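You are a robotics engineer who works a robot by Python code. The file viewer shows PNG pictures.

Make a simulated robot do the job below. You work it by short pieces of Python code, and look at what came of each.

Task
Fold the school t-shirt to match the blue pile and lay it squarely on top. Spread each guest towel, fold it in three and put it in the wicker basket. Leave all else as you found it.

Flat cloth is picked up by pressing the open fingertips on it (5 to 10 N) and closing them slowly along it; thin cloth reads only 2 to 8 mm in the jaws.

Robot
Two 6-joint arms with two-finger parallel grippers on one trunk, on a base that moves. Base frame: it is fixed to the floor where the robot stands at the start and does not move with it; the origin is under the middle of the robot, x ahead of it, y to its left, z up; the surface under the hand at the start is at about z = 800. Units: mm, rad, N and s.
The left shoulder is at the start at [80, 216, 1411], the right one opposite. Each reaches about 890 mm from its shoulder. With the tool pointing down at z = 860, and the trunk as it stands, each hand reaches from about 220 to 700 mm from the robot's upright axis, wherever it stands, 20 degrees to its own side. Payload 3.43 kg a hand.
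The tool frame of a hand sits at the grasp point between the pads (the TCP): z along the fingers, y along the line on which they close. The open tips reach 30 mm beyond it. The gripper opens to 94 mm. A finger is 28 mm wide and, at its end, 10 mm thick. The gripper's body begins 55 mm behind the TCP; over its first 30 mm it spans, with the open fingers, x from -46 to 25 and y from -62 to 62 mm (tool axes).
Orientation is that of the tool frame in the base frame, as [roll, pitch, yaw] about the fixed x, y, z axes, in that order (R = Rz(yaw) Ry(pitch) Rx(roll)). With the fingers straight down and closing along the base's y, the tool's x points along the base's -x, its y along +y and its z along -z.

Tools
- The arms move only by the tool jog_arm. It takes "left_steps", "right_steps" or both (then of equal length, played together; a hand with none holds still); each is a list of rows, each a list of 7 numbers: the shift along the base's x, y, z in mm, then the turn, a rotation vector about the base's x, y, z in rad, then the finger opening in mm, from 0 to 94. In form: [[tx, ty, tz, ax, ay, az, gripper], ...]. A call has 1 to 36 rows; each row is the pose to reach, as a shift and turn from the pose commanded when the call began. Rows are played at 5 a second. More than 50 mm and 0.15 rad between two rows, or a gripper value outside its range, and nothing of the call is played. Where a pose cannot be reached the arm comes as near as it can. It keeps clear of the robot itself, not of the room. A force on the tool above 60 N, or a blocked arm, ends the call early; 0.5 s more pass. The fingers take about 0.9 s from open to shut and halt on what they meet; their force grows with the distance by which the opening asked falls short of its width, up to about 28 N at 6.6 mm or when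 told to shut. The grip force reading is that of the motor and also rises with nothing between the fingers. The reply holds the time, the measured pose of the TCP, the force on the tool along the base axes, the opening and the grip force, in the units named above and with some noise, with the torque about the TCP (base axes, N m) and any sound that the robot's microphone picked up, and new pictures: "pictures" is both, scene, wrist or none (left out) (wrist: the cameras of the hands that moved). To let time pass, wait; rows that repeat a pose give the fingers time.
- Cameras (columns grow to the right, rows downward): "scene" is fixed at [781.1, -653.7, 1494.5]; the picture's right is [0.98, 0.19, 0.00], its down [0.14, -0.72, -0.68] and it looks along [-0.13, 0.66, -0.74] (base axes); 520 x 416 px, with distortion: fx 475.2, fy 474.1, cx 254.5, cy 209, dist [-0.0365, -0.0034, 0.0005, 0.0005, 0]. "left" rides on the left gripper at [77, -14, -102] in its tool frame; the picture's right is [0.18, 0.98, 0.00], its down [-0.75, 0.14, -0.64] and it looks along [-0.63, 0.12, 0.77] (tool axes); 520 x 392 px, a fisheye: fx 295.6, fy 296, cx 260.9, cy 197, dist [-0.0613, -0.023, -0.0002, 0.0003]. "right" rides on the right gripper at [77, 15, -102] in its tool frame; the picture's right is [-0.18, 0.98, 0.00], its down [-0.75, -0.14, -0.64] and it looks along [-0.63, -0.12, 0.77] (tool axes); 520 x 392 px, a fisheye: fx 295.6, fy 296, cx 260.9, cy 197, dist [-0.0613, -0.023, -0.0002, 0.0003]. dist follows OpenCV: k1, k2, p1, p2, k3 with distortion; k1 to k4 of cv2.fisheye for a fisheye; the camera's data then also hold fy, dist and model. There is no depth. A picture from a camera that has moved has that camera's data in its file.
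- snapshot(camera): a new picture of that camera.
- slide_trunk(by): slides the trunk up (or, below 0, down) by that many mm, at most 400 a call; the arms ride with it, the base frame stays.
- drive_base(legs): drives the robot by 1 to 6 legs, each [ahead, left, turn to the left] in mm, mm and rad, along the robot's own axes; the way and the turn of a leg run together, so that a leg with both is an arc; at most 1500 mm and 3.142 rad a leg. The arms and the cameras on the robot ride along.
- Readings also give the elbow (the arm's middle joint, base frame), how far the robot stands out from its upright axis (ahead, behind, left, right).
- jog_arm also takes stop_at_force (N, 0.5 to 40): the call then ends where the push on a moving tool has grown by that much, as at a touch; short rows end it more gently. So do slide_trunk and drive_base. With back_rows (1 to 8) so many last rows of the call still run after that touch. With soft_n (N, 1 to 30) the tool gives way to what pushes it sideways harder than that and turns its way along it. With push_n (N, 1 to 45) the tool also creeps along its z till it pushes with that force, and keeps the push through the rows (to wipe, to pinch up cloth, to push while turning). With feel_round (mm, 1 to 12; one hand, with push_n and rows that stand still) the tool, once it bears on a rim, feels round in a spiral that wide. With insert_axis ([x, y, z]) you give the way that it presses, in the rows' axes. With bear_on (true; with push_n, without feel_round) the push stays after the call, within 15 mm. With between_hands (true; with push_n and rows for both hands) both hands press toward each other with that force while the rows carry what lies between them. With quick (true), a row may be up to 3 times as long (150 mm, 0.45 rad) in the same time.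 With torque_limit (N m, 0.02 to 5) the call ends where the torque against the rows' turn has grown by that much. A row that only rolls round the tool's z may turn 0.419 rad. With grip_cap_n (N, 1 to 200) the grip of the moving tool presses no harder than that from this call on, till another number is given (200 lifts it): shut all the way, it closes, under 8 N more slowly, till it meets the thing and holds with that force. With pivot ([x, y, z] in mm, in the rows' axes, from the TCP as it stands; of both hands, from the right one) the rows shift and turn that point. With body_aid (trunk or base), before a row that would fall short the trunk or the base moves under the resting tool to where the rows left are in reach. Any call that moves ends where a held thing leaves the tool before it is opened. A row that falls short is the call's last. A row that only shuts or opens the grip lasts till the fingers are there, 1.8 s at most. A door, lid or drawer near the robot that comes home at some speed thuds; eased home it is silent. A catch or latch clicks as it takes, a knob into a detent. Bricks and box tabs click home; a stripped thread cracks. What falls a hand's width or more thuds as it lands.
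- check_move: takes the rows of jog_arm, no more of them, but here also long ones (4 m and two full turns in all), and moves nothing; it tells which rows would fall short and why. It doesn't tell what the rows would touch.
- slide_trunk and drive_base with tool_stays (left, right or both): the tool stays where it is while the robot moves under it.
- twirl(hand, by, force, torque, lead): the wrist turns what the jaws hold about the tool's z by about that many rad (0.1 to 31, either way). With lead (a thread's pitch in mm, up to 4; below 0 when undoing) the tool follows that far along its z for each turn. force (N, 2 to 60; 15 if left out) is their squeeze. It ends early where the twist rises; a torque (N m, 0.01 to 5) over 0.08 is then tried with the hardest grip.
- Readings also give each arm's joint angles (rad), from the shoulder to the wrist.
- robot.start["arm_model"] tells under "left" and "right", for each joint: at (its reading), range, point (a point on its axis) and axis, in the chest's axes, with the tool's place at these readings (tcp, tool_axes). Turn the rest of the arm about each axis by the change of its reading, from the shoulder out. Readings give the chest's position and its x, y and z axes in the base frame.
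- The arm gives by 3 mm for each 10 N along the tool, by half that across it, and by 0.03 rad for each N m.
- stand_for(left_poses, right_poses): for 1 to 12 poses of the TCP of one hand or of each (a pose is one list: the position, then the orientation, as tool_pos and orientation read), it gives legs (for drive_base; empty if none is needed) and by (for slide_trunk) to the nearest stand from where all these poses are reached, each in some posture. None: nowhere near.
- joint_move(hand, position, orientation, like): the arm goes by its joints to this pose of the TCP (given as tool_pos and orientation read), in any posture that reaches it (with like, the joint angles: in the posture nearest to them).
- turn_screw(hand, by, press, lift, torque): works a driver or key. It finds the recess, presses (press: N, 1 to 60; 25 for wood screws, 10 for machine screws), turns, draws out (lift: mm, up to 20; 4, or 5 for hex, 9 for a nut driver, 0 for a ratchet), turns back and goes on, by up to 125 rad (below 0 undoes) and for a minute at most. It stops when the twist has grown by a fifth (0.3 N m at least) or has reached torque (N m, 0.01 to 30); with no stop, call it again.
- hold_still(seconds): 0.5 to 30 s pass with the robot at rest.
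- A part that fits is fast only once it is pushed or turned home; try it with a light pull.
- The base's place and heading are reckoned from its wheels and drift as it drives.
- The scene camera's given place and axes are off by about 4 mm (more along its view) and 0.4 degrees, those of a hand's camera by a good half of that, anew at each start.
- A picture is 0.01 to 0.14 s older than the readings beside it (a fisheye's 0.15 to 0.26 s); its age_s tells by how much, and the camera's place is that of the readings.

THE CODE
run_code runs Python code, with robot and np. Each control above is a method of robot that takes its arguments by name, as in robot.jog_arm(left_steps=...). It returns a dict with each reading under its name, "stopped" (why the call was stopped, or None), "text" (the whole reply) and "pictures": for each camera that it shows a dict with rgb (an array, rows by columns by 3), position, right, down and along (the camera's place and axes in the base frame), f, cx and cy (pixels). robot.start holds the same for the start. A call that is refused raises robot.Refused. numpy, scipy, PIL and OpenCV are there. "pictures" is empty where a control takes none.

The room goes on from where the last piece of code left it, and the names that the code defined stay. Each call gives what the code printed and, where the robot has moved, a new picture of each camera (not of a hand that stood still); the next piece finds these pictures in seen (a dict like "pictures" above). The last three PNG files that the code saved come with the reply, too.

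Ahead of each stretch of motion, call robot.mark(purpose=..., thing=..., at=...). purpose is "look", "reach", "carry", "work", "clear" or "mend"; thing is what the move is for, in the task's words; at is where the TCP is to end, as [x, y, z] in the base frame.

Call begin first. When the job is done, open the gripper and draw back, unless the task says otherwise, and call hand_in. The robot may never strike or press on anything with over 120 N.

Request:
begin()

```text
The code runs in /workdir/runs/start0.
time_s: 0.0
left_tool_pos: [524.2, 229.7, 972.1]
left_orientation: [-3.142, 0.002, -3.142]
left_ft_force: [0.0, 0.0, 0.0]
left_wrist_torque: [0.0, 0.0, 0.0]
left_gripper_width: 94.0
left_grip_force: 0.0
left_joint angles: [0.031, 0.295, 0.0, 1.717, 0.0, -2.011, -0.031]
left_elbow: [221.0, 220.0, 1075.0]
right_tool_pos: [604.1, -259.4, 934.7]
right_orientation: [3.14, 0.002, -3.14]
right_ft_force: [0.0, 0.0, 0.0]
right_wrist_torque: [0.0, 0.0, 0.0]
right_gripper_width: 94.0
right_grip_force: 0.0
right_joint angles: [0.084, 0.503, 0.0, 1.274, 0.002, -1.775, -0.084]
right_elbow: [286.0, -233.0, 1111.0]
trunk travel left (down, up): [-743.0, 97.0]
robot x, y, heading: [-0.9, 0.3, -0.005]
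stands out: [650.0, 330.0, 300.0, 320.0]
chest position: [0.4, -0.0, 1411.1]
chest axes: [[1.0, 0.0, -0.0003], [0.0, 1.0, 0.0], [0.0003, 0.0, 1.0]]
at 0 s; pictures: scene, right, left
```

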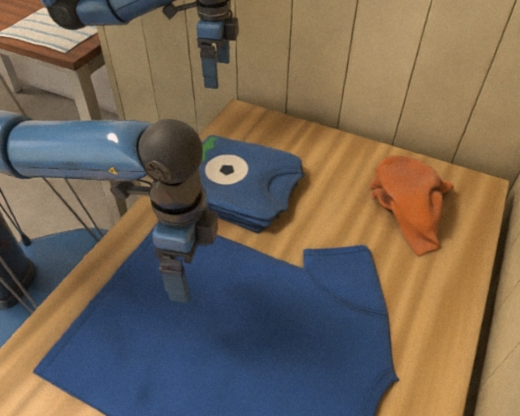

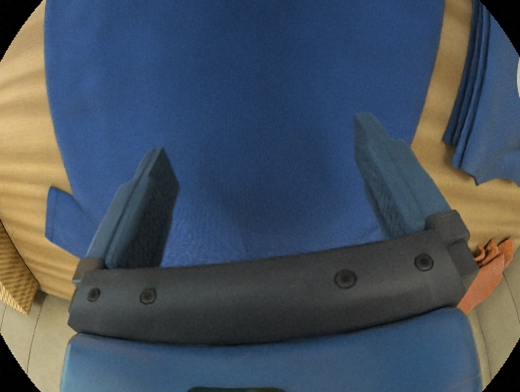

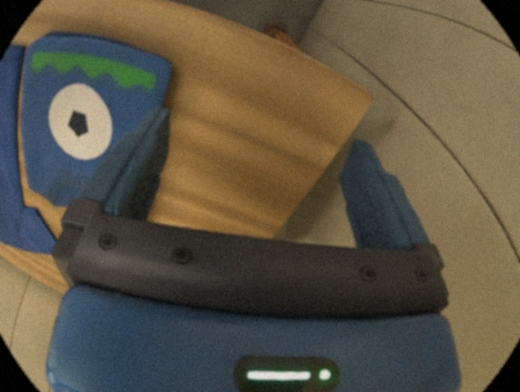

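```python
import numpy as np, cv2, os
from PIL import Image
print(robot.start.keys())
for k,v in robot.start.items():
    if k not in ('pictures','text'): print(k, v)
for c,p in robot.start['pictures'].items():
    print(c,{k:(v if k!='rgb' else v.shape) for k,v in p.items()})
    Image.fromarray(p['rgb']).resize((p['rgb'].shape[1]*2,p['rgb'].shape[0]*2),Image.LANCZOS).save(f's_{c}.png')
print([m for m in dir(robot) if not m.startswith('_')])
```

```text
dict_keys(['stopped', 'text', 'time_s', 'left_tool_pos', 'left_orientation', 'left_ft_force', 'left_wrist_torque', 'left_gripper_width', 'left_grip_force', 'left_joint angles', 'left_elbow', 'right_tool_pos', 'right_orientation', 'right_ft_force', 'right_wrist_torque', 'right_gripper_width', 'right_grip_force', 'right_joint angles', 'right_elbow', 'trunk travel left (down, up)', 'robot x, y, heading', 'stands out', 'chest position', 'chest axes', 'pictures', 'arm_model'])
stopped None
time_s 0.0
left_tool_pos [524.2, 229.7, 972.1]
left_orientation [-3.142, 0.002, -3.142]
left_ft_force [0.0, 0.0, 0.0]
left_wrist_torque [0.0, 0.0, 0.0]
left_gripper_width 94.0
left_grip_force 0.0
left_joint angles [0.031, 0.295, 0.0, 1.717, 0.0, -2.011, -0.031]
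left_elbow [221.0, 220.0, 1075.0]
right_tool_pos [604.1, -259.4, 934.7]
right_orientation [3.14, 0.002, -3.14]
right_ft_force [0.0, 0.0, 0.0]
right_wrist_torque [0.0, 0.0, 0.0]
right_gripper_width 94.0
right_grip_force 0.0
right_joint angles [0.084, 0.503, 0.0, 1.274, 0.002, -1.775, -0.084]
right_elbow [286.0, -233.0, 1111.0]
trunk travel left (down, up) [-743.0, 97.0]
robot x, y, heading [-0.9, 0.3, -0.005]
stands out [650.0, 330.0, 300.0, 320.0]
chest position [0.4, -0.0, 1411.1]
chest axes [[1.0, 0.0, -0.0003], [0.0, 1.0, 0.0], [0.0003, 0.0, 1.0]]
arm_model {'left': {'at': [0.03176, 0.29496, 0.0, 1.71723, 0.0, -2.00975, -0.03089], 'range': [[-1.8675, 1.8675], [-1.15192, 2.16421], [0.0, 0.0], [0.03491, 2.56563], [-2.86234, 2.86234], [-2.00713, 2.00713], [-3.00197, 3.00197]], 'point': [[79.6, 215.6, 102.1], [79.6, 215.6, 0.2], [111.2, 216.6, -103.8], [220.4, 220.1, -335.8], [328.0, 223.5, -325.8], [523.2, 229.7, -233.5], [523.4, 229.7, -303.5]], 'axis': [[-0.0003, 0.0, 1.0], [0.0317, -0.9995, 0.0], [0.0, 0.0, 0.0], [0.0317, -0.9995, 0.0], [-0.9036, -0.0287, -0.4275], [0.0317, -0.9995, 0.0001], [-0.0027, 0.0, 1.0]], 'slides': [False, False, False, False, False, False, False], 'tcp': [523.7, 229.7, -438.5], 'tool_axes': [[-1.0, -0.0008, -0.0027], [-0.0008, 1.0, 0.0], [0.0027, 0.0, -1.0]]}, 'right': {'at': [0.08378, 0.50265, 0.0, 1.27357, 0.00105, -1.77517, -0.08465], 'range': [[-1.8675, 1.8675], [-1.15192, 2.16421], [0.0, 0.0], [0.03491, 2.56563], [-2.86234, 2.86234], [-2.00713, 2.00713], [-3.00197, 3.00197]], 'point': [[79.6, -215.6, 102.1], [79.6, -215.6, 0.2], [131.8, -220.0, -95.0], [286.0, -232.9, -299.5], [392.7, -241.9, -315.0], [603.3, -259.6, -270.9], [603.4, -259.5, -340.9]], 'axis': [[0.0003, 0.0, -1.0], [-0.0836, -0.9965, 0.0], [0.0, 0.0, 0.0], [-0.0836, -0.9965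, 0.0], [0.9755, -0.0819, 0.2042], [-0.0834, -0.9965, -0.001], [0.0014, 0.0009, -1.0]], 'slides': [False, False, False, False, False, False, False], 'tcp': [603.6, -259.4, -475.9], 'tool_axes': [[-1.0, -0.0011, -0.0014], [-0.0011, 1.0, 0.0009], [0.0014, 0.0009, -1.0]]}}
scene {'position': array([ 781.1, -653.7, 1494.5]), 'right': array([0.9811, 0.1936, 0.    ]), 'down': array([ 0.1428, -0.7236, -0.6753]), 'along': array([-0.1307,  0.6626, -0.7375]), 'f': 475.2, 'cx': 254.5, 'cy': 209.0, 'fy': 474.1, 'dist': array([-0.0365, -0.0034,  0.0005,  0.0005,  0.    ]), 'model': 'radial', 'age_s': 0.046, 'rgb': (416, 520, 3)}
right {'position': array([ 527.1, -245. , 1036.1]), 'right': array([0.1819, 0.9833, 0.0018]), 'down': array([ 0.7526, -0.1404,  0.6434]), 'along': array([ 0.633 , -0.1156, -0.7655]), 'f': 295.6, 'cx': 260.9, 'cy': 197.0, 'fy': 296.0, 'dist': array([-0.0613, -0.023 , -0.0002,  0.0003]), 'model': 'fisheye', 'age_s': 0.165, 'rgb': (392, 520, 3)}
left {'position': array([ 447.2,  214.9, 1075.2]), 'right': array([-1.860e-01,  9.826e-01, -2.000e-04]), 'down': array([0.751 , 0.1423, 0.6448]), 'along': array([ 0.6335,  0.1198, -0.7644]), 'f': 295.6, 'cx': 260.9, 'cy': 197.0, 'fy': 296.0, 'dist': array([-0.0613, -0.023 , -0.0002,  0.0003]), 'model': 'fisheye', 'age_s': 0.227, 'rgb': (392, 520, 3)}
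['Refused', 'start']
at 0 s; pictures: s_scene.png, s_right.png, s_left.png
```

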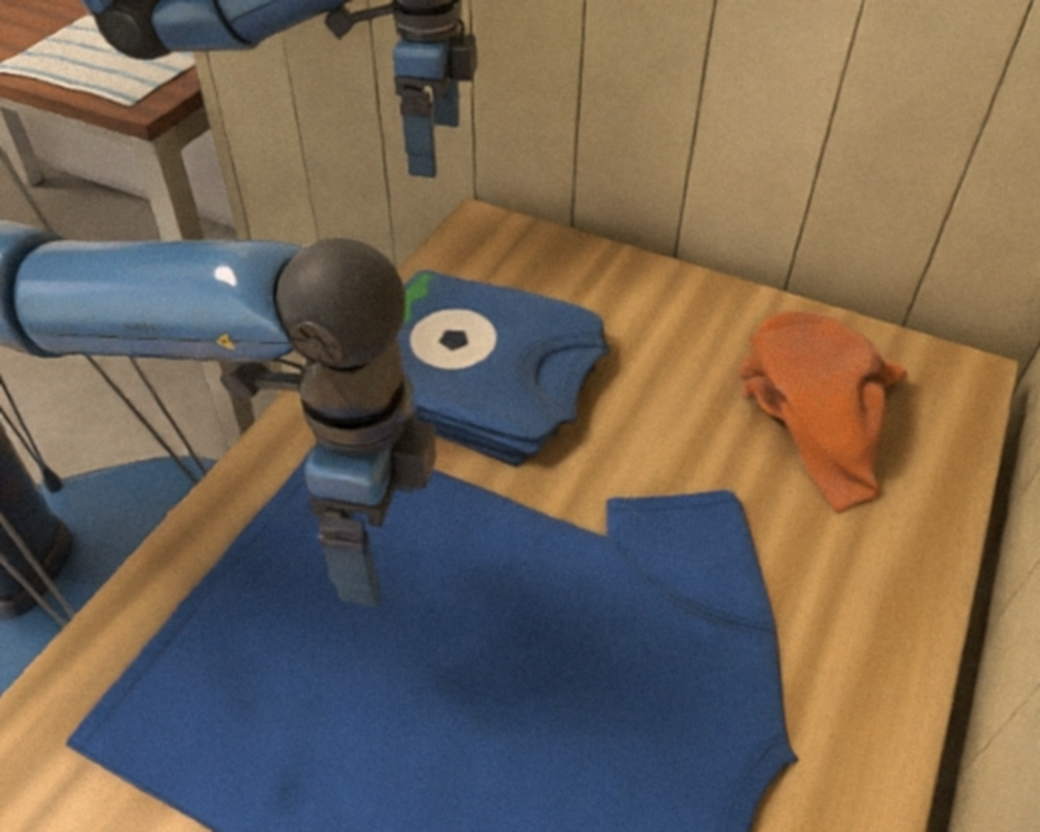

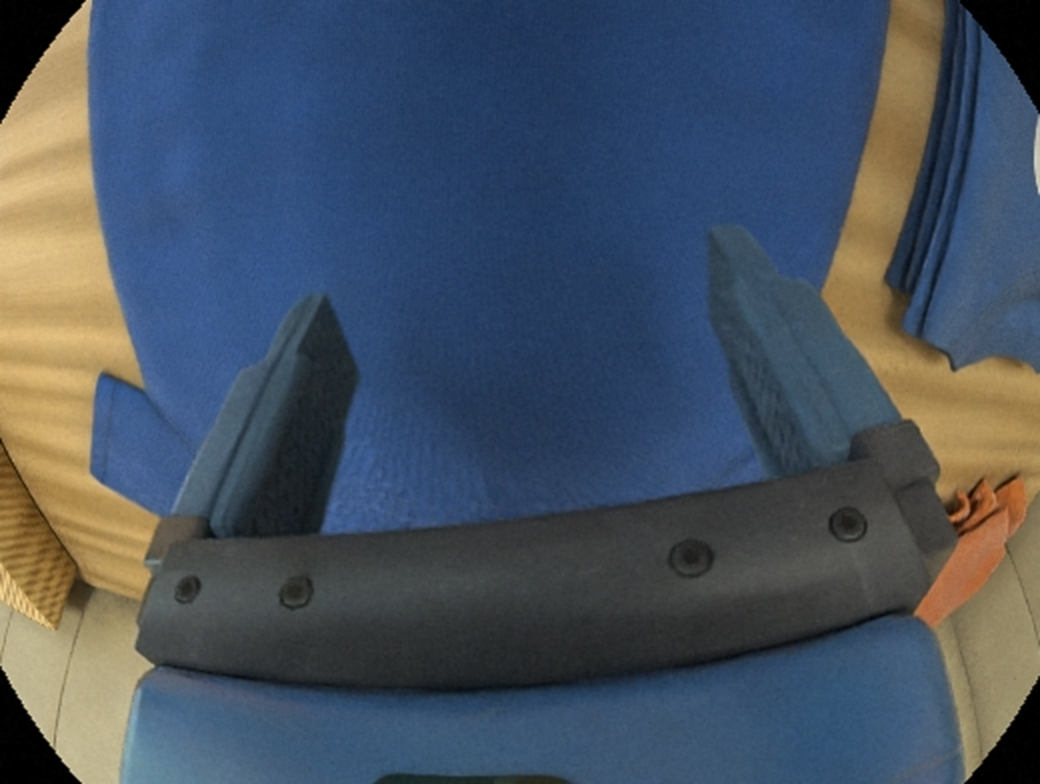

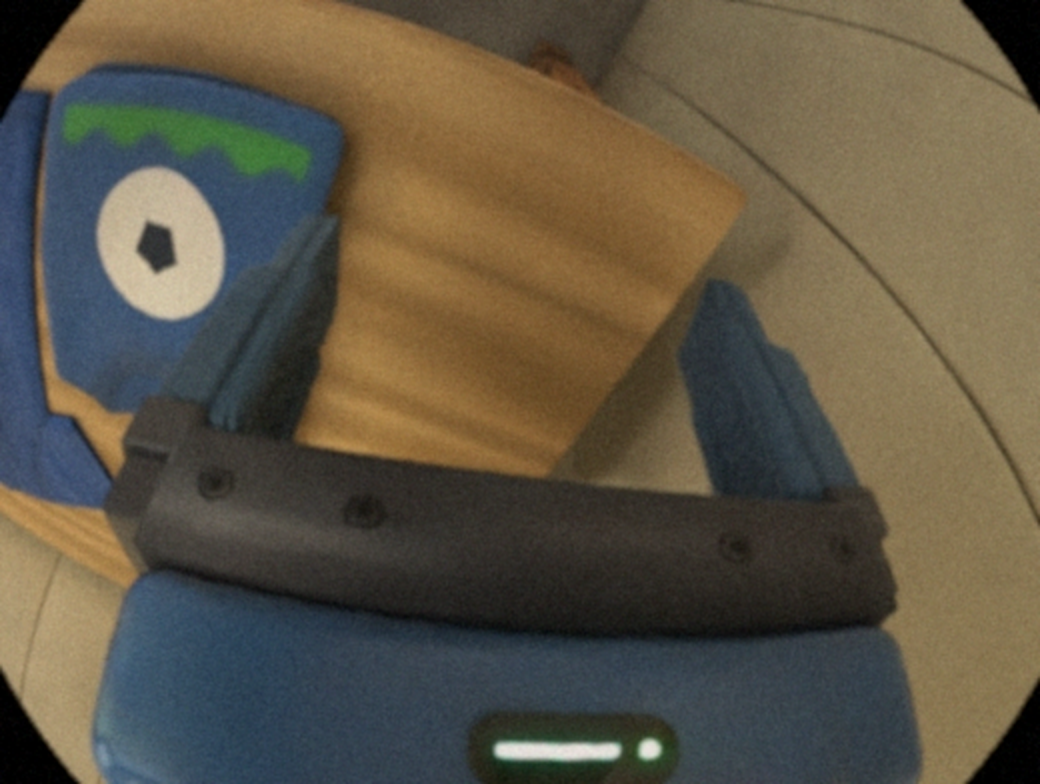

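```python
from scipy.spatial.transform import Rotation as Rot
def proj(p, P):
    P=np.asarray(P,float); d=P-p['position']
    x=d@p['right']; y=d@p['down']; z=d@p['along']
    k=p['dist']
    if p['model']=='fisheye':
        r=np.hypot(x,y); th=np.arctan2(r,z)
        thd=th*(1+k[0]*th**2+k[1]*th**4+k[2]*th**6+k[3]*th**8)
        s=thd/np.maximum(r,1e-9)
        u=p['f']*x*s+p['cx']; v=p['fy']*y*s+p['cy']
        ok=th<1.25
    else:
        a=x/z;b=y/z;r2=a*a+b*b
        rad=1+k[0]*r2+k[1]*r2**2+k[4]*r2**3
        ad=a*rad+2*k[2]*a*b+k[3]*(r2+2*a*a); bd=b*rad+k[2]*(r2+2*b*b)+2*k[3]*a*b
        u=p['f']*ad+p['cx']; v=p['fy']*bd+p['cy']; ok=(z>0)&(r2<1.5)
    return u,v,ok
def ray(p,u,v):
    K=np.array([[p['f'],0,p['cx']],[0,p['fy'],p['cy']],[0,0,1]])
    if p['model']=='fisheye':
        a=(u-p['cx'])/p['f']; b=(v-p['cy'])/p['fy']; thd=np.hypot(a,b); th=thd; k=p['dist']
        for _ in range(30):
            f=th*(1+k[0]*th**2+k[1]*th**4+k[2]*th**6+k[3]*th**8)-thd
            df=1+3*k[0]*th**2+5*k[1]*th**4+7*k[2]*th**6+9*k[3]*th**8
            th-=f/df
        s=np.sin(th)/max(thd,1e-9); d=a*s*p['right']+b*s*p['down']+np.cos(th)*p['along']
    else:
        a,b=cv2.undistortPoints(np.array([[[u,v]]],float),K,p['dist'])[0,0]
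        d=a*p['right']+b*p['down']+p['along']
    return d/np.linalg.norm(d)
def hit(p,u,v,z=800):
    d=ray(p,u,v); return p['position']+d*(z-p['position'][2])/d[2]
def tri(obs):
    A=np.zeros((3,3));b=np.zeros(3)
    for p,u,v in obs:
        d=ray(p,u,v);M=np.eye(3)-np.outer(d,d);A+=M;b+=M@p['position']
    X=np.linalg.solve(A,b)
    return X,[float(np.linalg.norm(np.cross(X-p['position'],ray(p,u,v)))) for p,u,v in obs]
def top(p,name=None,z=800,xr=(250,1150),yr=(-900,500),s=0.8,grid=100,pts=None,gain=1.0):
    # picture: up = +x, left = +y
    H=int((xr[1]-xr[0])*s);W=int((yr[1]-yr[0])*s)
    X=xr[1]-(np.arange(H)+.5)/s; Y=yr[1]-(np.arange(W)+.5)/s
    XX,YY=np.meshgrid(X,Y,indexing='ij')
    u,v,ok=proj(p,np.stack([XX,YY,np.full_like(XX,z)],-1))
    u=np.where(ok,u,-10);v=np.where(ok,v,-10)
    im=cv2.remap(p['rgb'],u.astype(np.float32),v.astype(np.float32),cv2.INTER_CUBIC)
    im=np.clip(im*gain,0,255).astype(np.uint8)
    raw=im.copy()
    if name:
        ov=im.copy()
        for x in range(int(np.ceil(xr[0]/grid))*grid,int(xr[1])+1,grid):
            r=int((xr[1]-x)*s);cv2.line(ov,(0,r),(W,r),(255,255,255),1)
        for y in range(int(np.ceil(yr[0]/grid))*grid,int(yr[1])+1,grid):
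            c=int((yr[1]-y)*s);cv2.line(ov,(c,0),(c,H),(255,255,255),1)
        im=cv2.addWeighted(ov,0.3,im,0.7,0)
        for x in range(int(np.ceil(xr[0]/grid))*grid,int(xr[1])+1,grid):
            r=int((xr[1]-x)*s);cv2.putText(im,str(x),(2,r-2),0,0.42,(255,255,0),1)
        for y in range(int(np.ceil(yr[0]/grid))*grid,int(yr[1])+1,grid):
            c=int((yr[1]-y)*s);cv2.putText(im,str(y),(c+2,12),0,0.42,(255,255,0),1)
        if pts is not None:
            for q in pts: cv2.circle(im,(int((yr[1]-q[1])*s),int((xr[1]-q[0])*s)),3,(255,0,0),-1)
        Image.fromarray(im).save(name)
    return raw
def big(p,name,k=2,crop=None,gain=1.0):
    a=p['rgb']
    if crop: a=a[crop[1]:crop[3],crop[0]:crop[2]]
    a=np.clip(a*gain,0,255).astype(np.uint8)
    Image.fromarray(a).resize((int(a.shape[1]*k),int(a.shape[0]*k)),Image.LANCZOS).save(name)
P0=robot.start['pictures']
for c in P0: top(P0[c],f't_{c}.png')
```

```text
at 0 s; pictures: t_scene.png, t_right.png, t_left.png
```

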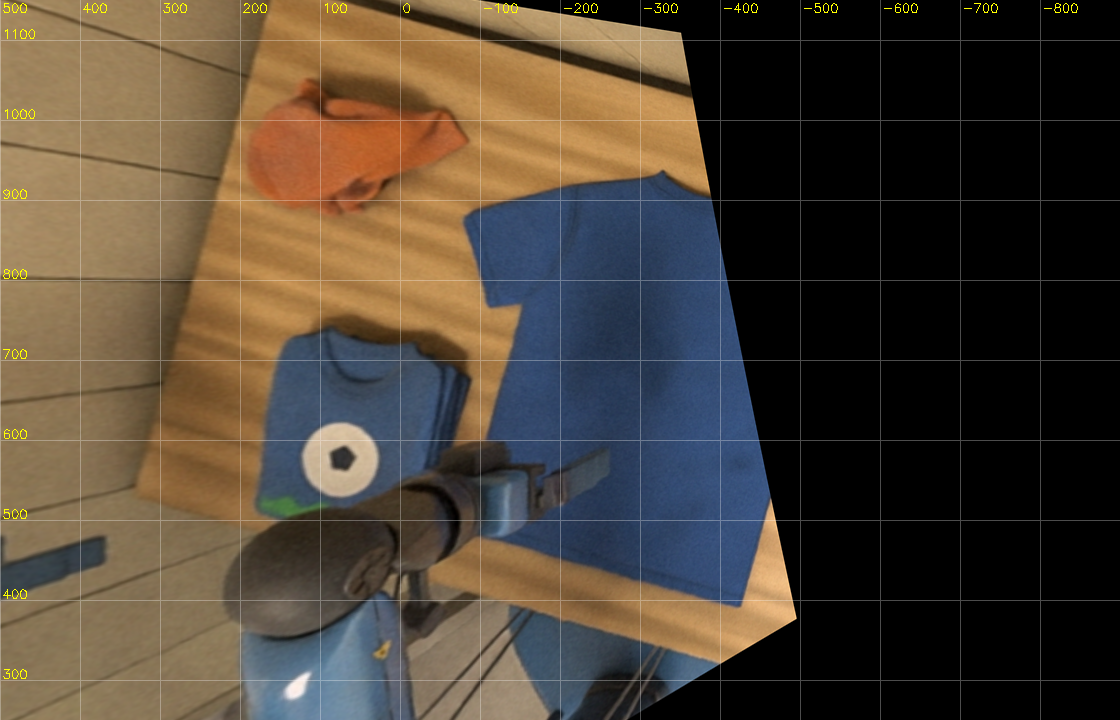

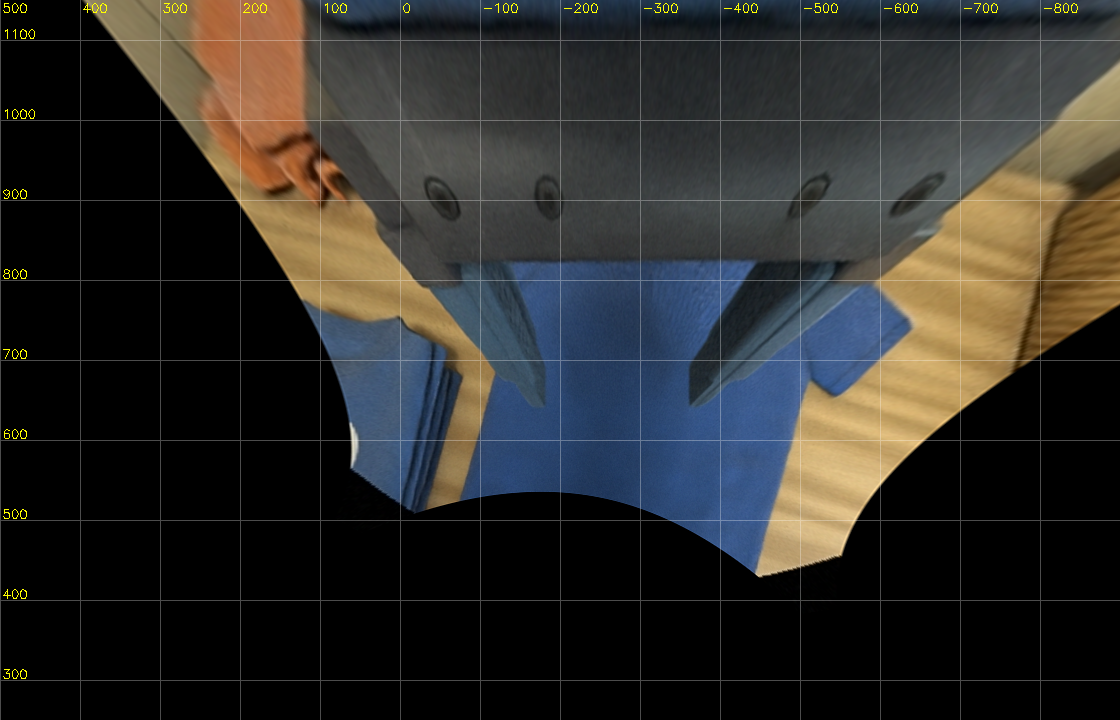

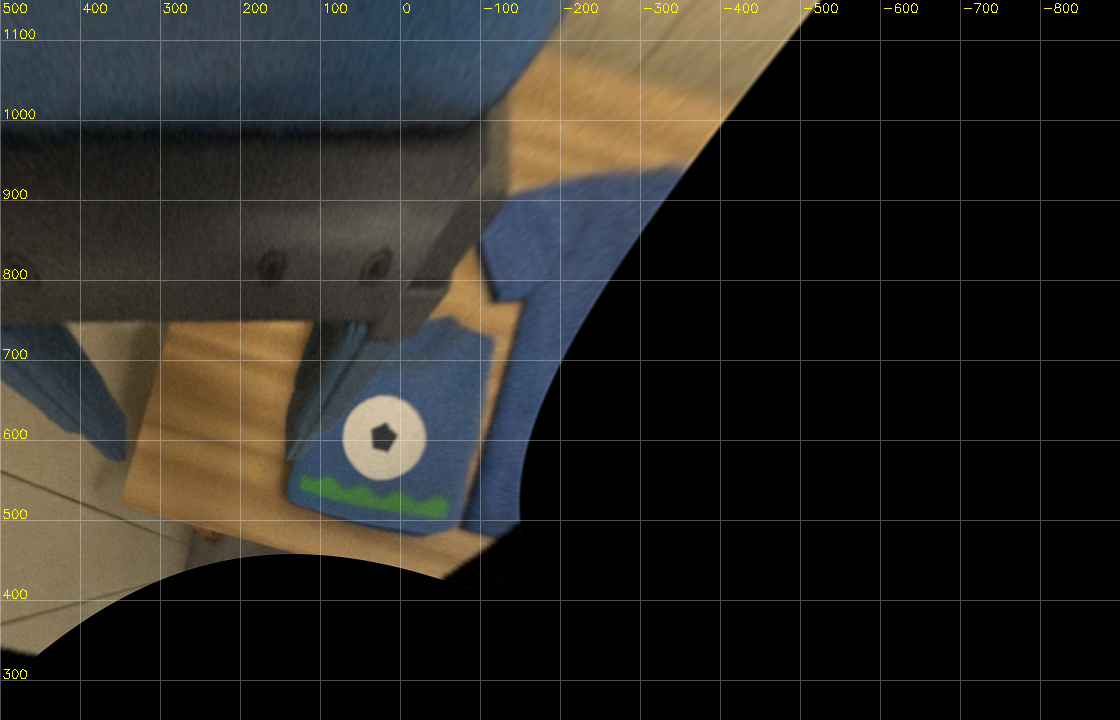

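```python
S,L,R=P0['scene'],P0['left'],P0['right']
h=lambda a:(a-0.5)/2
print('table corner',tri([(S,h(472),h(199)),(L,h(746),h(197))]))
print('armpit',tri([(S,h(607),h(537)),(L,h(50),h(415))]))
print('ball',tri([(S,h(453),h(339)),(L,h(157),h(246))]))
for n,(u,v) in dict(hemR=(67,743),armpitL=(607,537),slvLlow=(608,498),slvLup=(733,490),neckL=(796,761),tabNL=(472,199),tabFL=(1018,361),tabfar=(925,830),tabnear=(0,693),tabnear2=(215,462),shL=(777,633),side=(440,471)).items():
    print(n,hit(S,h(u),h(v),800).round(0))
for n,(u,v) in dict(slvRlow=(103,372),slvRup=(90,472),armpitR=(145,390),side=(90,100),sideL=(885,50)).items():
    print(n,hit(R,h(u),h(v),800).round(0))
big(S,'a.png',5,(170,110,330,250),1.3); big(R,'b.png',5,(400,0,520,330),1.3); big(S,'c.png',6,(350,130,480,270),1.1)
```

```text
table corner (array([530.02893851, 358.80778171, 778.29629898]), [1.9491775773293816, 1.9491775773293805])
armpit (array([ 772.98496355, -152.70254447,  801.49941978]), [2.6187453689982, 2.618745368998076])
ball (array([585.04891016,  42.14274205, 829.19888572]), [0.484680852978886, 0.4846808529791455])
hemR [ 392. -425.  800.]
armpitL [ 771. -154.  800.]
slvLlow [ 766. -110.  800.]
slvLup [879. -78. 800.]
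neckL [ 936. -330.  800.]
tabNL [539. 330. 800.]
tabFL [1171.  156.  800.]
tabfar [1027. -365.  800.]
tabnear [ 319. -398.  800.]
tabnear2 [ 393. -139.  800.]
shL [ 921. -223.  800.]
side [ 607. -108.  800.]
slvRlow [ 654. -542.  800.]
slvRup [ 739. -639.  800.]
armpitR [ 675. -512.  800.]
side [ 494. -458.  800.]
sideL [552. -82. 800.]
at 0 s; pictures: a.png, b.png, c.png
```

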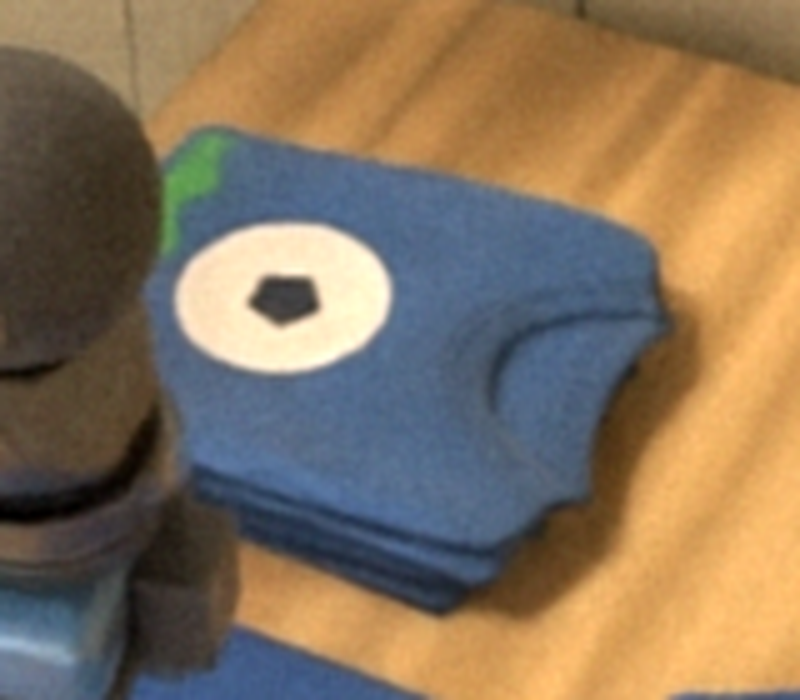

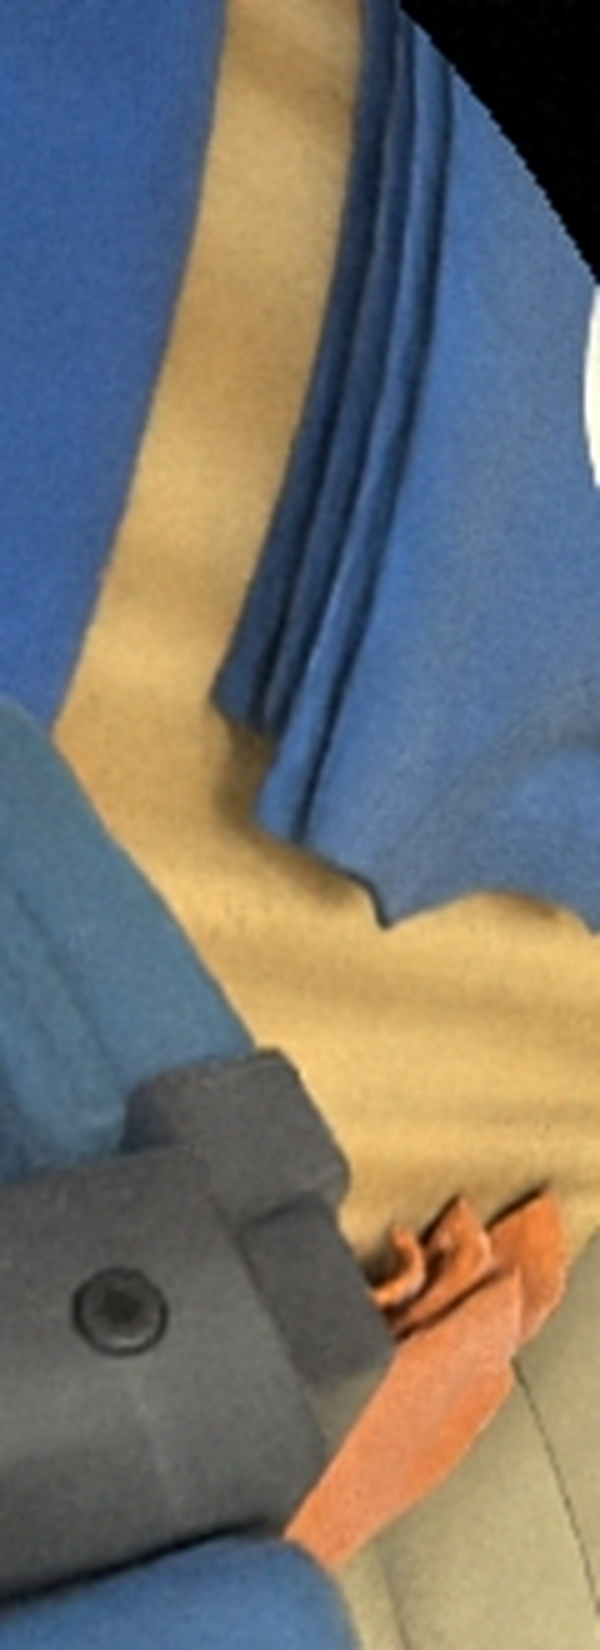

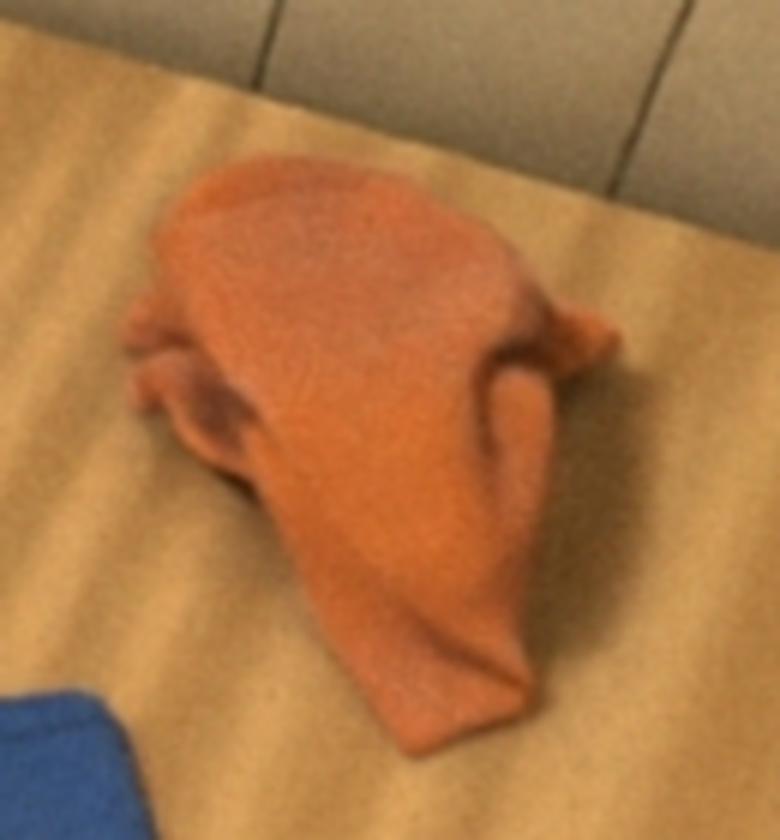

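```python
A=-0.275
eU=np.array([np.cos(A),np.sin(A),0]);eV=np.array([-np.sin(A),np.cos(A),0]);eZ=np.array([0,0,1.])
TM=np.stack([eU,eV,eZ],1)
def W(q): return TM@np.asarray(q,float)
def T(p): return TM.T@np.asarray(p,float)
def tcam(p):
    q=dict(p)
    for k in('position','right','down','along'): q[k]=T(p[k])
    return q
im=cv2.resize(np.clip(S['rgb']*1.5,0,255).astype(np.uint8),None,fx=4,fy=4,interpolation=cv2.INTER_CUBIC)
im=cv2.copyMakeBorder(im,0,0,400,0,cv2.BORDER_CONSTANT)
for z in range(0,1300,100):
    u,v,_=proj(S,[0,0,z]); print(z,round(float(u)),round(float(v)))
    cv2.circle(im,(int(u*4+400),int(v*4)),4,(255,0,0),-1);cv2.putText(im,str(z),(int(u*4+405),int(v*4)),0,.6,(255,255,0),1)
for z,r,c in((200,250,(0,255,0)),(250,300,(255,0,255))):
    for t in np.linspace(0,6.28,90):
        u,v,_=proj(S,[r*np.cos(t),r*np.sin(t),z]);cv2.circle(im,(int(u*4+400),int(v*4)),2,c,-1)
Image.fromarray(im[200:1500,0:1200]).save('a.png')
top(tcam(S),'b.png',z=829,xr=(400,800),yr=(0,400),s=2,grid=50,gain=1.3)
top(tcam(L),'c.png',z=829,xr=(400,800),yr=(0,400),s=2,grid=50,gain=1.3)
```

```text
0 70 331
100 62 316
200 52 300
300 42 283
400 30 263
500 17 241
600 3 217
700 -13 189
800 -31 158
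900 -52 122
1000 -75 80
1100 -102 32
1200 -133 -24
at 0 s; pictures: a.png, b.png, c.png
```

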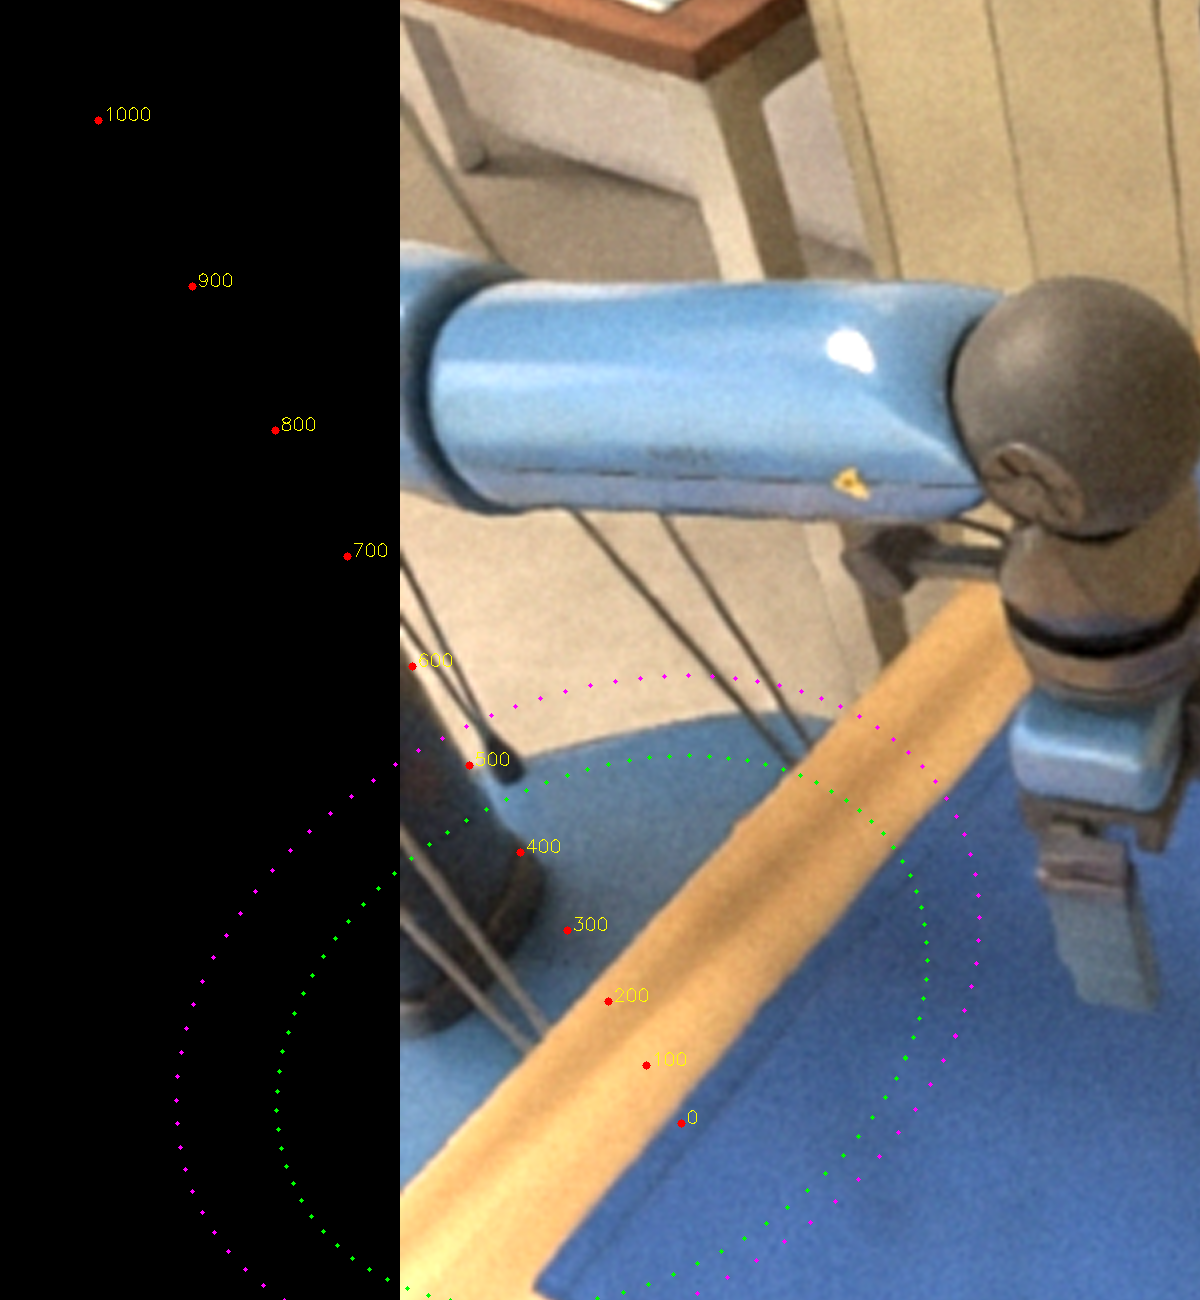

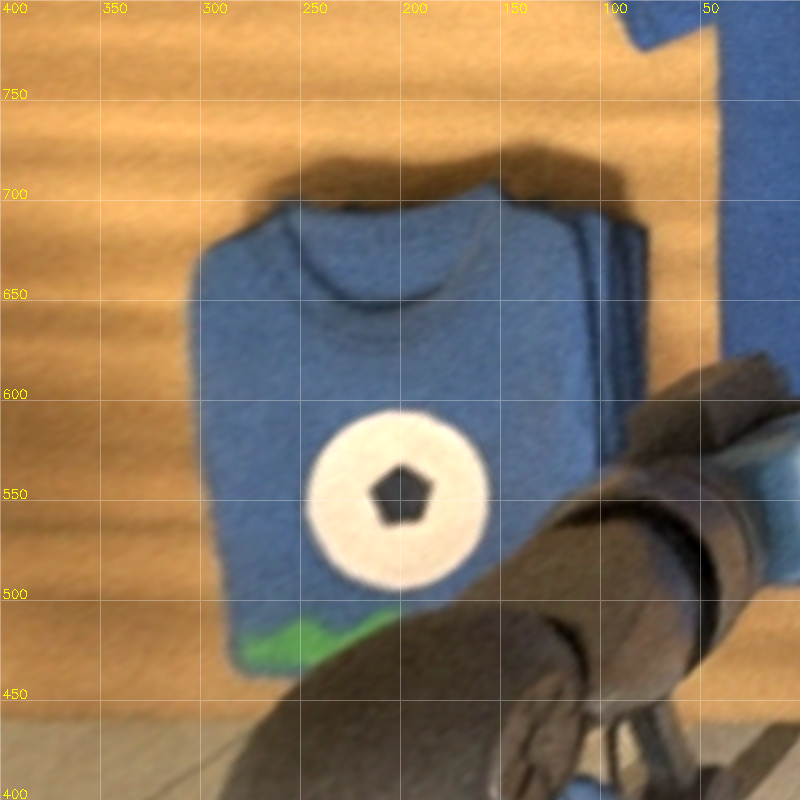

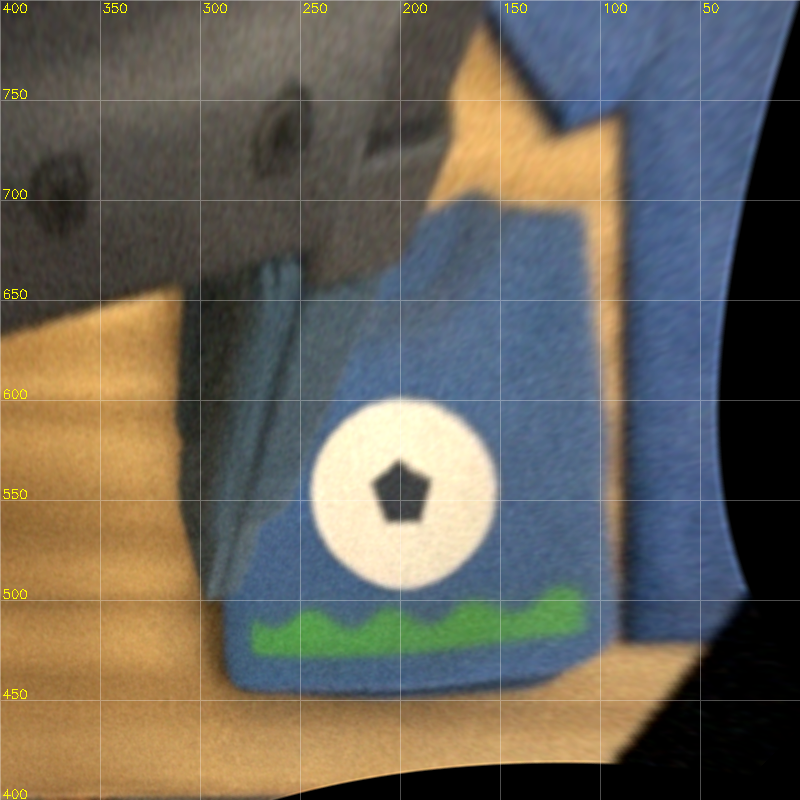

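```python
from scipy.optimize import least_squares
AM=robot.start['arm_model']
def fk(hand,q,full=False):
    m=AM[hand];Rm=np.eye(3);t=np.zeros(3);pts=[]
    for i in range(7):
        ax=np.array(m['axis'][i],float);pt=np.array(m['point'][i],float)
        pts.append(Rm@pt+t)
        if i==2: continue
        r=Rot.from_rotvec(ax/np.linalg.norm(ax)*(q[i]-m['at'][i])).as_matrix()
        t=Rm@(pt-r@pt)+t;Rm=Rm@r
    p=Rm@np.array(m['tcp'])+t;Rt=Rm@np.array(m['tool_axes']).T
    return (p,Rt,pts) if full else (p,Rt)
def Rz(a): return Rot.from_rotvec([0,0,a]).as_matrix()
def Rx(a): return Rot.from_rotvec([a,0,0]).as_matrix()
def Ry(a): return Rot.from_rotvec([0,a,0]).as_matrix()
DOWN=np.diag([-1.,1,-1])
IDX=[0,1,3,4,5,6]
def ik(hand,p,Rt,stand,q0=None):
    # p,Rt, stand=(U,V,heading rel. table, chest z) all in table axes
    Rb=Rz(stand[2]);o=np.array([stand[0],stand[1],stand[3]])
    pc=Rb.T@(np.asarray(p,float)-o);Rc=Rb.T@Rt
    m=AM[hand];rg=np.array(m['range'])[IDX]
    q=np.array(m['at'] if q0 is None else q0,float)
    def f(x):
        qq=q.copy();qq[IDX]=x;a,b=fk(hand,qq)
        return np.r_[a-pc,200*Rot.from_matrix(b@Rc.T).as_rotvec()]
    r=least_squares(f,np.clip(q[IDX],rg[:,0]+1e-3,rg[:,1]-1e-3),bounds=(rg[:,0],rg[:,1]))
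    q[IDX]=r.x;pts=[Rb@a+o for a in fk(hand,q,True)[2]]
    return q,float(np.linalg.norm(r.fun)),pts
ST={'r':robot.start}
def upd(r):
    ST['r']=r;return r
def pose(hand):
    r=ST['r'];return T(r[hand+'_tool_pos']),TM.T@Rot.from_euler('xyz',r[hand+'_orientation']).as_matrix()
def stand():
    r=ST['r'];x,y,hd=r['robot x, y, heading'];q=T([x,y,0]);return (q[0],q[1],hd-A,r['chest position'][2])
print(stand(),pose('left')[0],pose('right')[0])
for p,Rt in [((520,-380,1060),Rz(-1.2)@Ry(-0.3)@DOWN),((500,-350,1080),Rz(-1.0)@Ry(-0.35)@DOWN),((550,-350,1080),Rz(-0.6)@Ry(-0.3)@DOWN),((520,-400,1100),Rz(-0.8)@Ry(-0.4)@DOWN)]:
    q,e,pts=ik('right',p,Rt,stand());print(p,Rt[:,2].round(2),q.round(2),round(e,1))
```

```text
(np.float64(-0.947646758952248), np.float64(0.04433531602796978), 0.27, 1411.1) [442.12895718 363.41397225 972.1       ] [651.84033733 -85.61159165 934.7       ]
(520, -380, 1060) [ 0.11 -0.28 -0.96] [ 0.63  0.22  0.    2.06 -0.26 -2.01  0.7 ] 14.1
(500, -350, 1080) [ 0.19 -0.29 -0.94] [ 0.57  0.13  0.    2.24 -0.26 -2.01  0.54] 17.6
(550, -350, 1080) [ 0.24 -0.17 -0.96] [ 0.61  0.26  0.    2.09 -0.09 -2.01  0.21] 11.6
(520, -400, 1100) [ 0.27 -0.28 -0.92] [ 0.71  0.25  0.    2.17 -0.16 -2.01  0.26] 7.3
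at 0 s; pictures: none, as the robot has not moved
```

```python
from scipy.spatial.transform import Slerp
CMD={h_:[*pose(h_),94.0] for h_ in('left','right')}   # commanded pose, table axes
def camat(hand,p,Rt):
    c=P0[hand];p0=np.array(robot.start[hand+'_tool_pos']);R0=Rot.from_euler('xyz',robot.start[hand+'_orientation']).as_matrix()
    q=dict(c);q['position']=np.asarray(p)+Rt@R0.T@(c['position']-p0)
    for k in('right','down','along'):q[k]=Rt@R0.T@c[k]
    return q
def seg(a,b,n,ease=False):
    out=[];sl=Slerp([0,1],Rot.from_matrix([a[1],b[1]]))
    for i in range(1,n+1):
        t=i/n
        if ease:t=0.5*t+0.5*(0.5-0.5*np.cos(np.pi*t))
        out.append([np.asarray(a[0],float)*(1-t)+np.asarray(b[0],float)*t,sl(t).as_matrix(),a[2]*(1-t)+b[2]*t])
    return out
def nrows(a,b,v=35,w=0.11):
    return max(1,int(np.ceil(max(np.linalg.norm(np.asarray(a[0],float)-b[0])/v,Rot.from_matrix(b[1]@a[1].T).magnitude()/w))))
def rows(hand,path):
    p0,R0,_=CMD[hand]
    return [[*map(float,W(np.asarray(p)-p0)),*map(float,W(Rot.from_matrix(Rt@R0.T).as_rotvec())),float(np.clip(g,0,94))] for p,Rt,g in path]
def status(r=None):
    r=r or ST['r']
    s=f"t={r['time_s']} stop={r['stopped']} stand={np.round(stand(),2)}"
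    for h_ in('left','right'):
        p,Rt=pose(h_)
        s+=f"\n {h_}: p={p.round(1)} z={Rt[:,2].round(2)} y={Rt[:,1].round(2)} F={T(r[h_+'_ft_force']).round(1)} w={r[h_+'_gripper_width']} gf={r[h_+'_grip_force']} q={np.round(r[h_+'_joint angles'],2)}"
    print(s)
def sync(hands=('left','right')):
    for h_ in hands: CMD[h_][0],CMD[h_][1]=pose(h_)
def go(left=None,right=None,verbose=True,**kw):
    a={}
    if left is not None:a['left_steps']=rows('left',left)
    if right is not None:a['right_steps']=rows('right',right)
    r=upd(robot.jog_arm(**a,**kw))
    for h_,pa in(('left',left),('right',right)):
        if pa is None: continue
        CMD[h_]=[np.array(pa[-1][0],float),pa[-1][1],pa[-1][2]]
        if r['stopped'] or 'push_n' in kw or np.linalg.norm(pose(h_)[0]-CMD[h_][0])>6: sync([h_])
    if verbose: status();extra(r)
    return r
KN=('time_s','left_','right_','trunk travel','robot x','stands out','chest ')
def extra(r):
    for l in r['text'].splitlines():
        if not l.startswith(KN): print('  >>',l)
def chk(left=None,right=None):
    a={}
    if left is not None:a['left_steps']=rows('left',left)
    if right is not None:a['right_steps']=rows('right',right)
    print(robot.check_move(**a)['text'])
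def mark(purpose,thing,at): robot.mark(purpose=purpose,thing=thing,at=[float(x) for x in W(at)])
def snap(c): 
    r=robot.snapshot(camera=c);return tcam(r['pictures'][c])
tg=[np.array([470,-400,1090.]),Rz(-0.45)@Ry(-0.42)@Rz(-0.8)@DOWN,94]
print(ik('right',tg[0],tg[1],stand())[:2])
cam=camat('right',tg[0],tg[1])
top(cam,'a.png',xr=(-300,1200),yr=(-1400,200),s=0.5)
top(cam,'b.png',z=0,xr=(-600,1200),yr=(-1400,200),s=0.4)
pa=seg(CMD['right'],tg,nrows(CMD['right'],tg),True);chk(right=pa)
```

```text
(array([ 0.86565332,  0.11926692,  0.        ,  2.31912616,  0.06572002,
       -2.00713   ,  0.695437  ]), 3.4324955485626227)
right hand would fall short: row 15 (row 15: joint 5 at its end (1 is at the shoulder); short by 16.0 mm and 0.052 rad; the last pose is in reach with the trunk moved by 50.0 mm; with body_aid the robot looks for a place from which the rows are in reach)
at 0 s; pictures: scene, a.png, b.png
```

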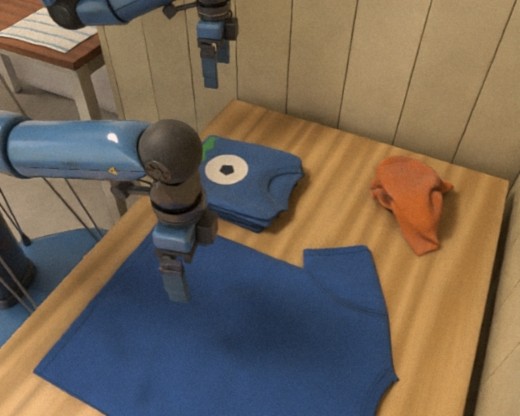

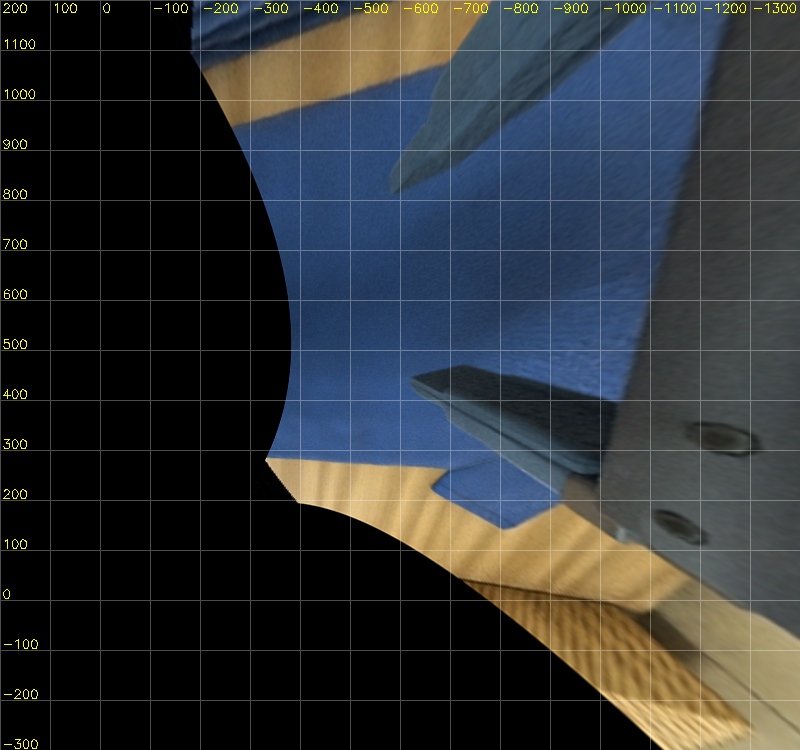

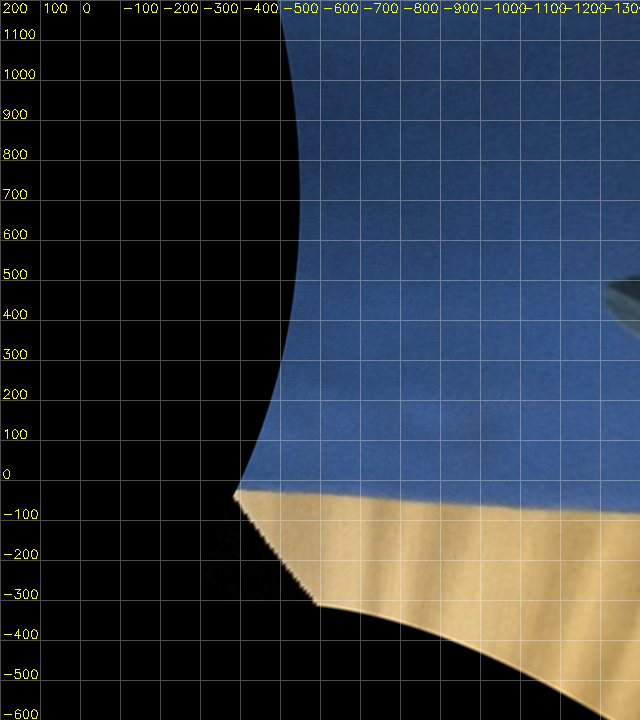

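```python
tg=[np.array([490,-380,1068.]),Rz(-0.45)@Ry(-0.42)@Rz(-0.8)@DOWN,94]
pa=seg(CMD['right'],tg,nrows(CMD['right'],tg,42,0.125),True);chk(right=pa)
mark('look','wicker basket and guest towels',tg[0])
go(right=pa)
R1=snap('right');S1=snap('scene')
big(R1,'a.png',2);top(R1,'b.png',xr=(200,1200),yr=(-1400,-200),s=0.8);top(S1,'c.png',xr=(380,1150),yr=(-480,520),s=1.1,gain=1.2)
```

```text
every row is in reach
Traceback (most recent call last):
  File "code7", line 5, in <module>
    go(right=pa)
    ~~^^^^^^^^^^
  File "code6", line 34, in go
    r=upd(robot.jog_arm(**a,**kw))
          ~~~~~~~~~~~~~^^^^^^^^^^
Refused: row 6 steps farther than a row can; nothing moved
at 0 s; pictures: scene
```

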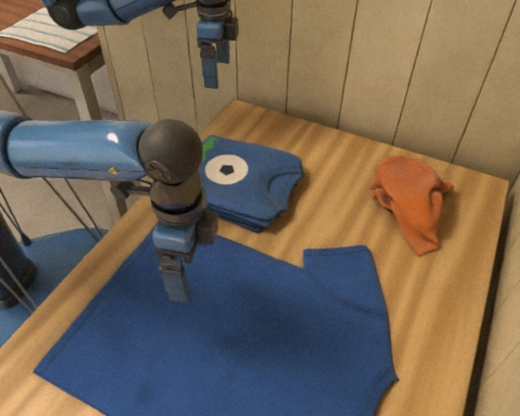

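```python
pa=seg(CMD['right'],tg,nrows(CMD['right'],tg),True)
mark('look','wicker basket and guest towels',tg[0])
go(right=pa)
R1=snap('right');S1=snap('scene')
big(R1,'a.png',2);top(R1,'b.png',xr=(200,1200),yr=(-1400,-200),s=0.8);top(S1,'c.png',xr=(380,1150),yr=(-480,520),s=1.1,gain=1.2)
```

```text
t=3.5 stop=None stand=[-9.5000e-01  4.0000e-02  2.7000e-01  1.4111e+03]
 left: p=[442.3 363.3 971.9] z=[ 0.  0. -1.] y=[-0.27  0.96  0.  ] F=[-0.3 -0.1  0.2] w=94.0 gf=0.1 q=[ 0.03  0.3   0.    1.72  0.   -2.01 -0.03]
 right: p=[ 489.4 -380.2 1068.1] z=[ 0.37 -0.18 -0.91] y=[0.89 0.34 0.3 ] F=[ 0.6  0.3 -1.3] w=94.0 gf=0.1 q=[ 0.79  0.1   0.    2.27  0.03 -1.95  0.75]
  >> right joints allow a turn about the tool's z of: [2.269, -3.665]
at 3 s; pictures: scene, right, a.png, b.png, c.png
```

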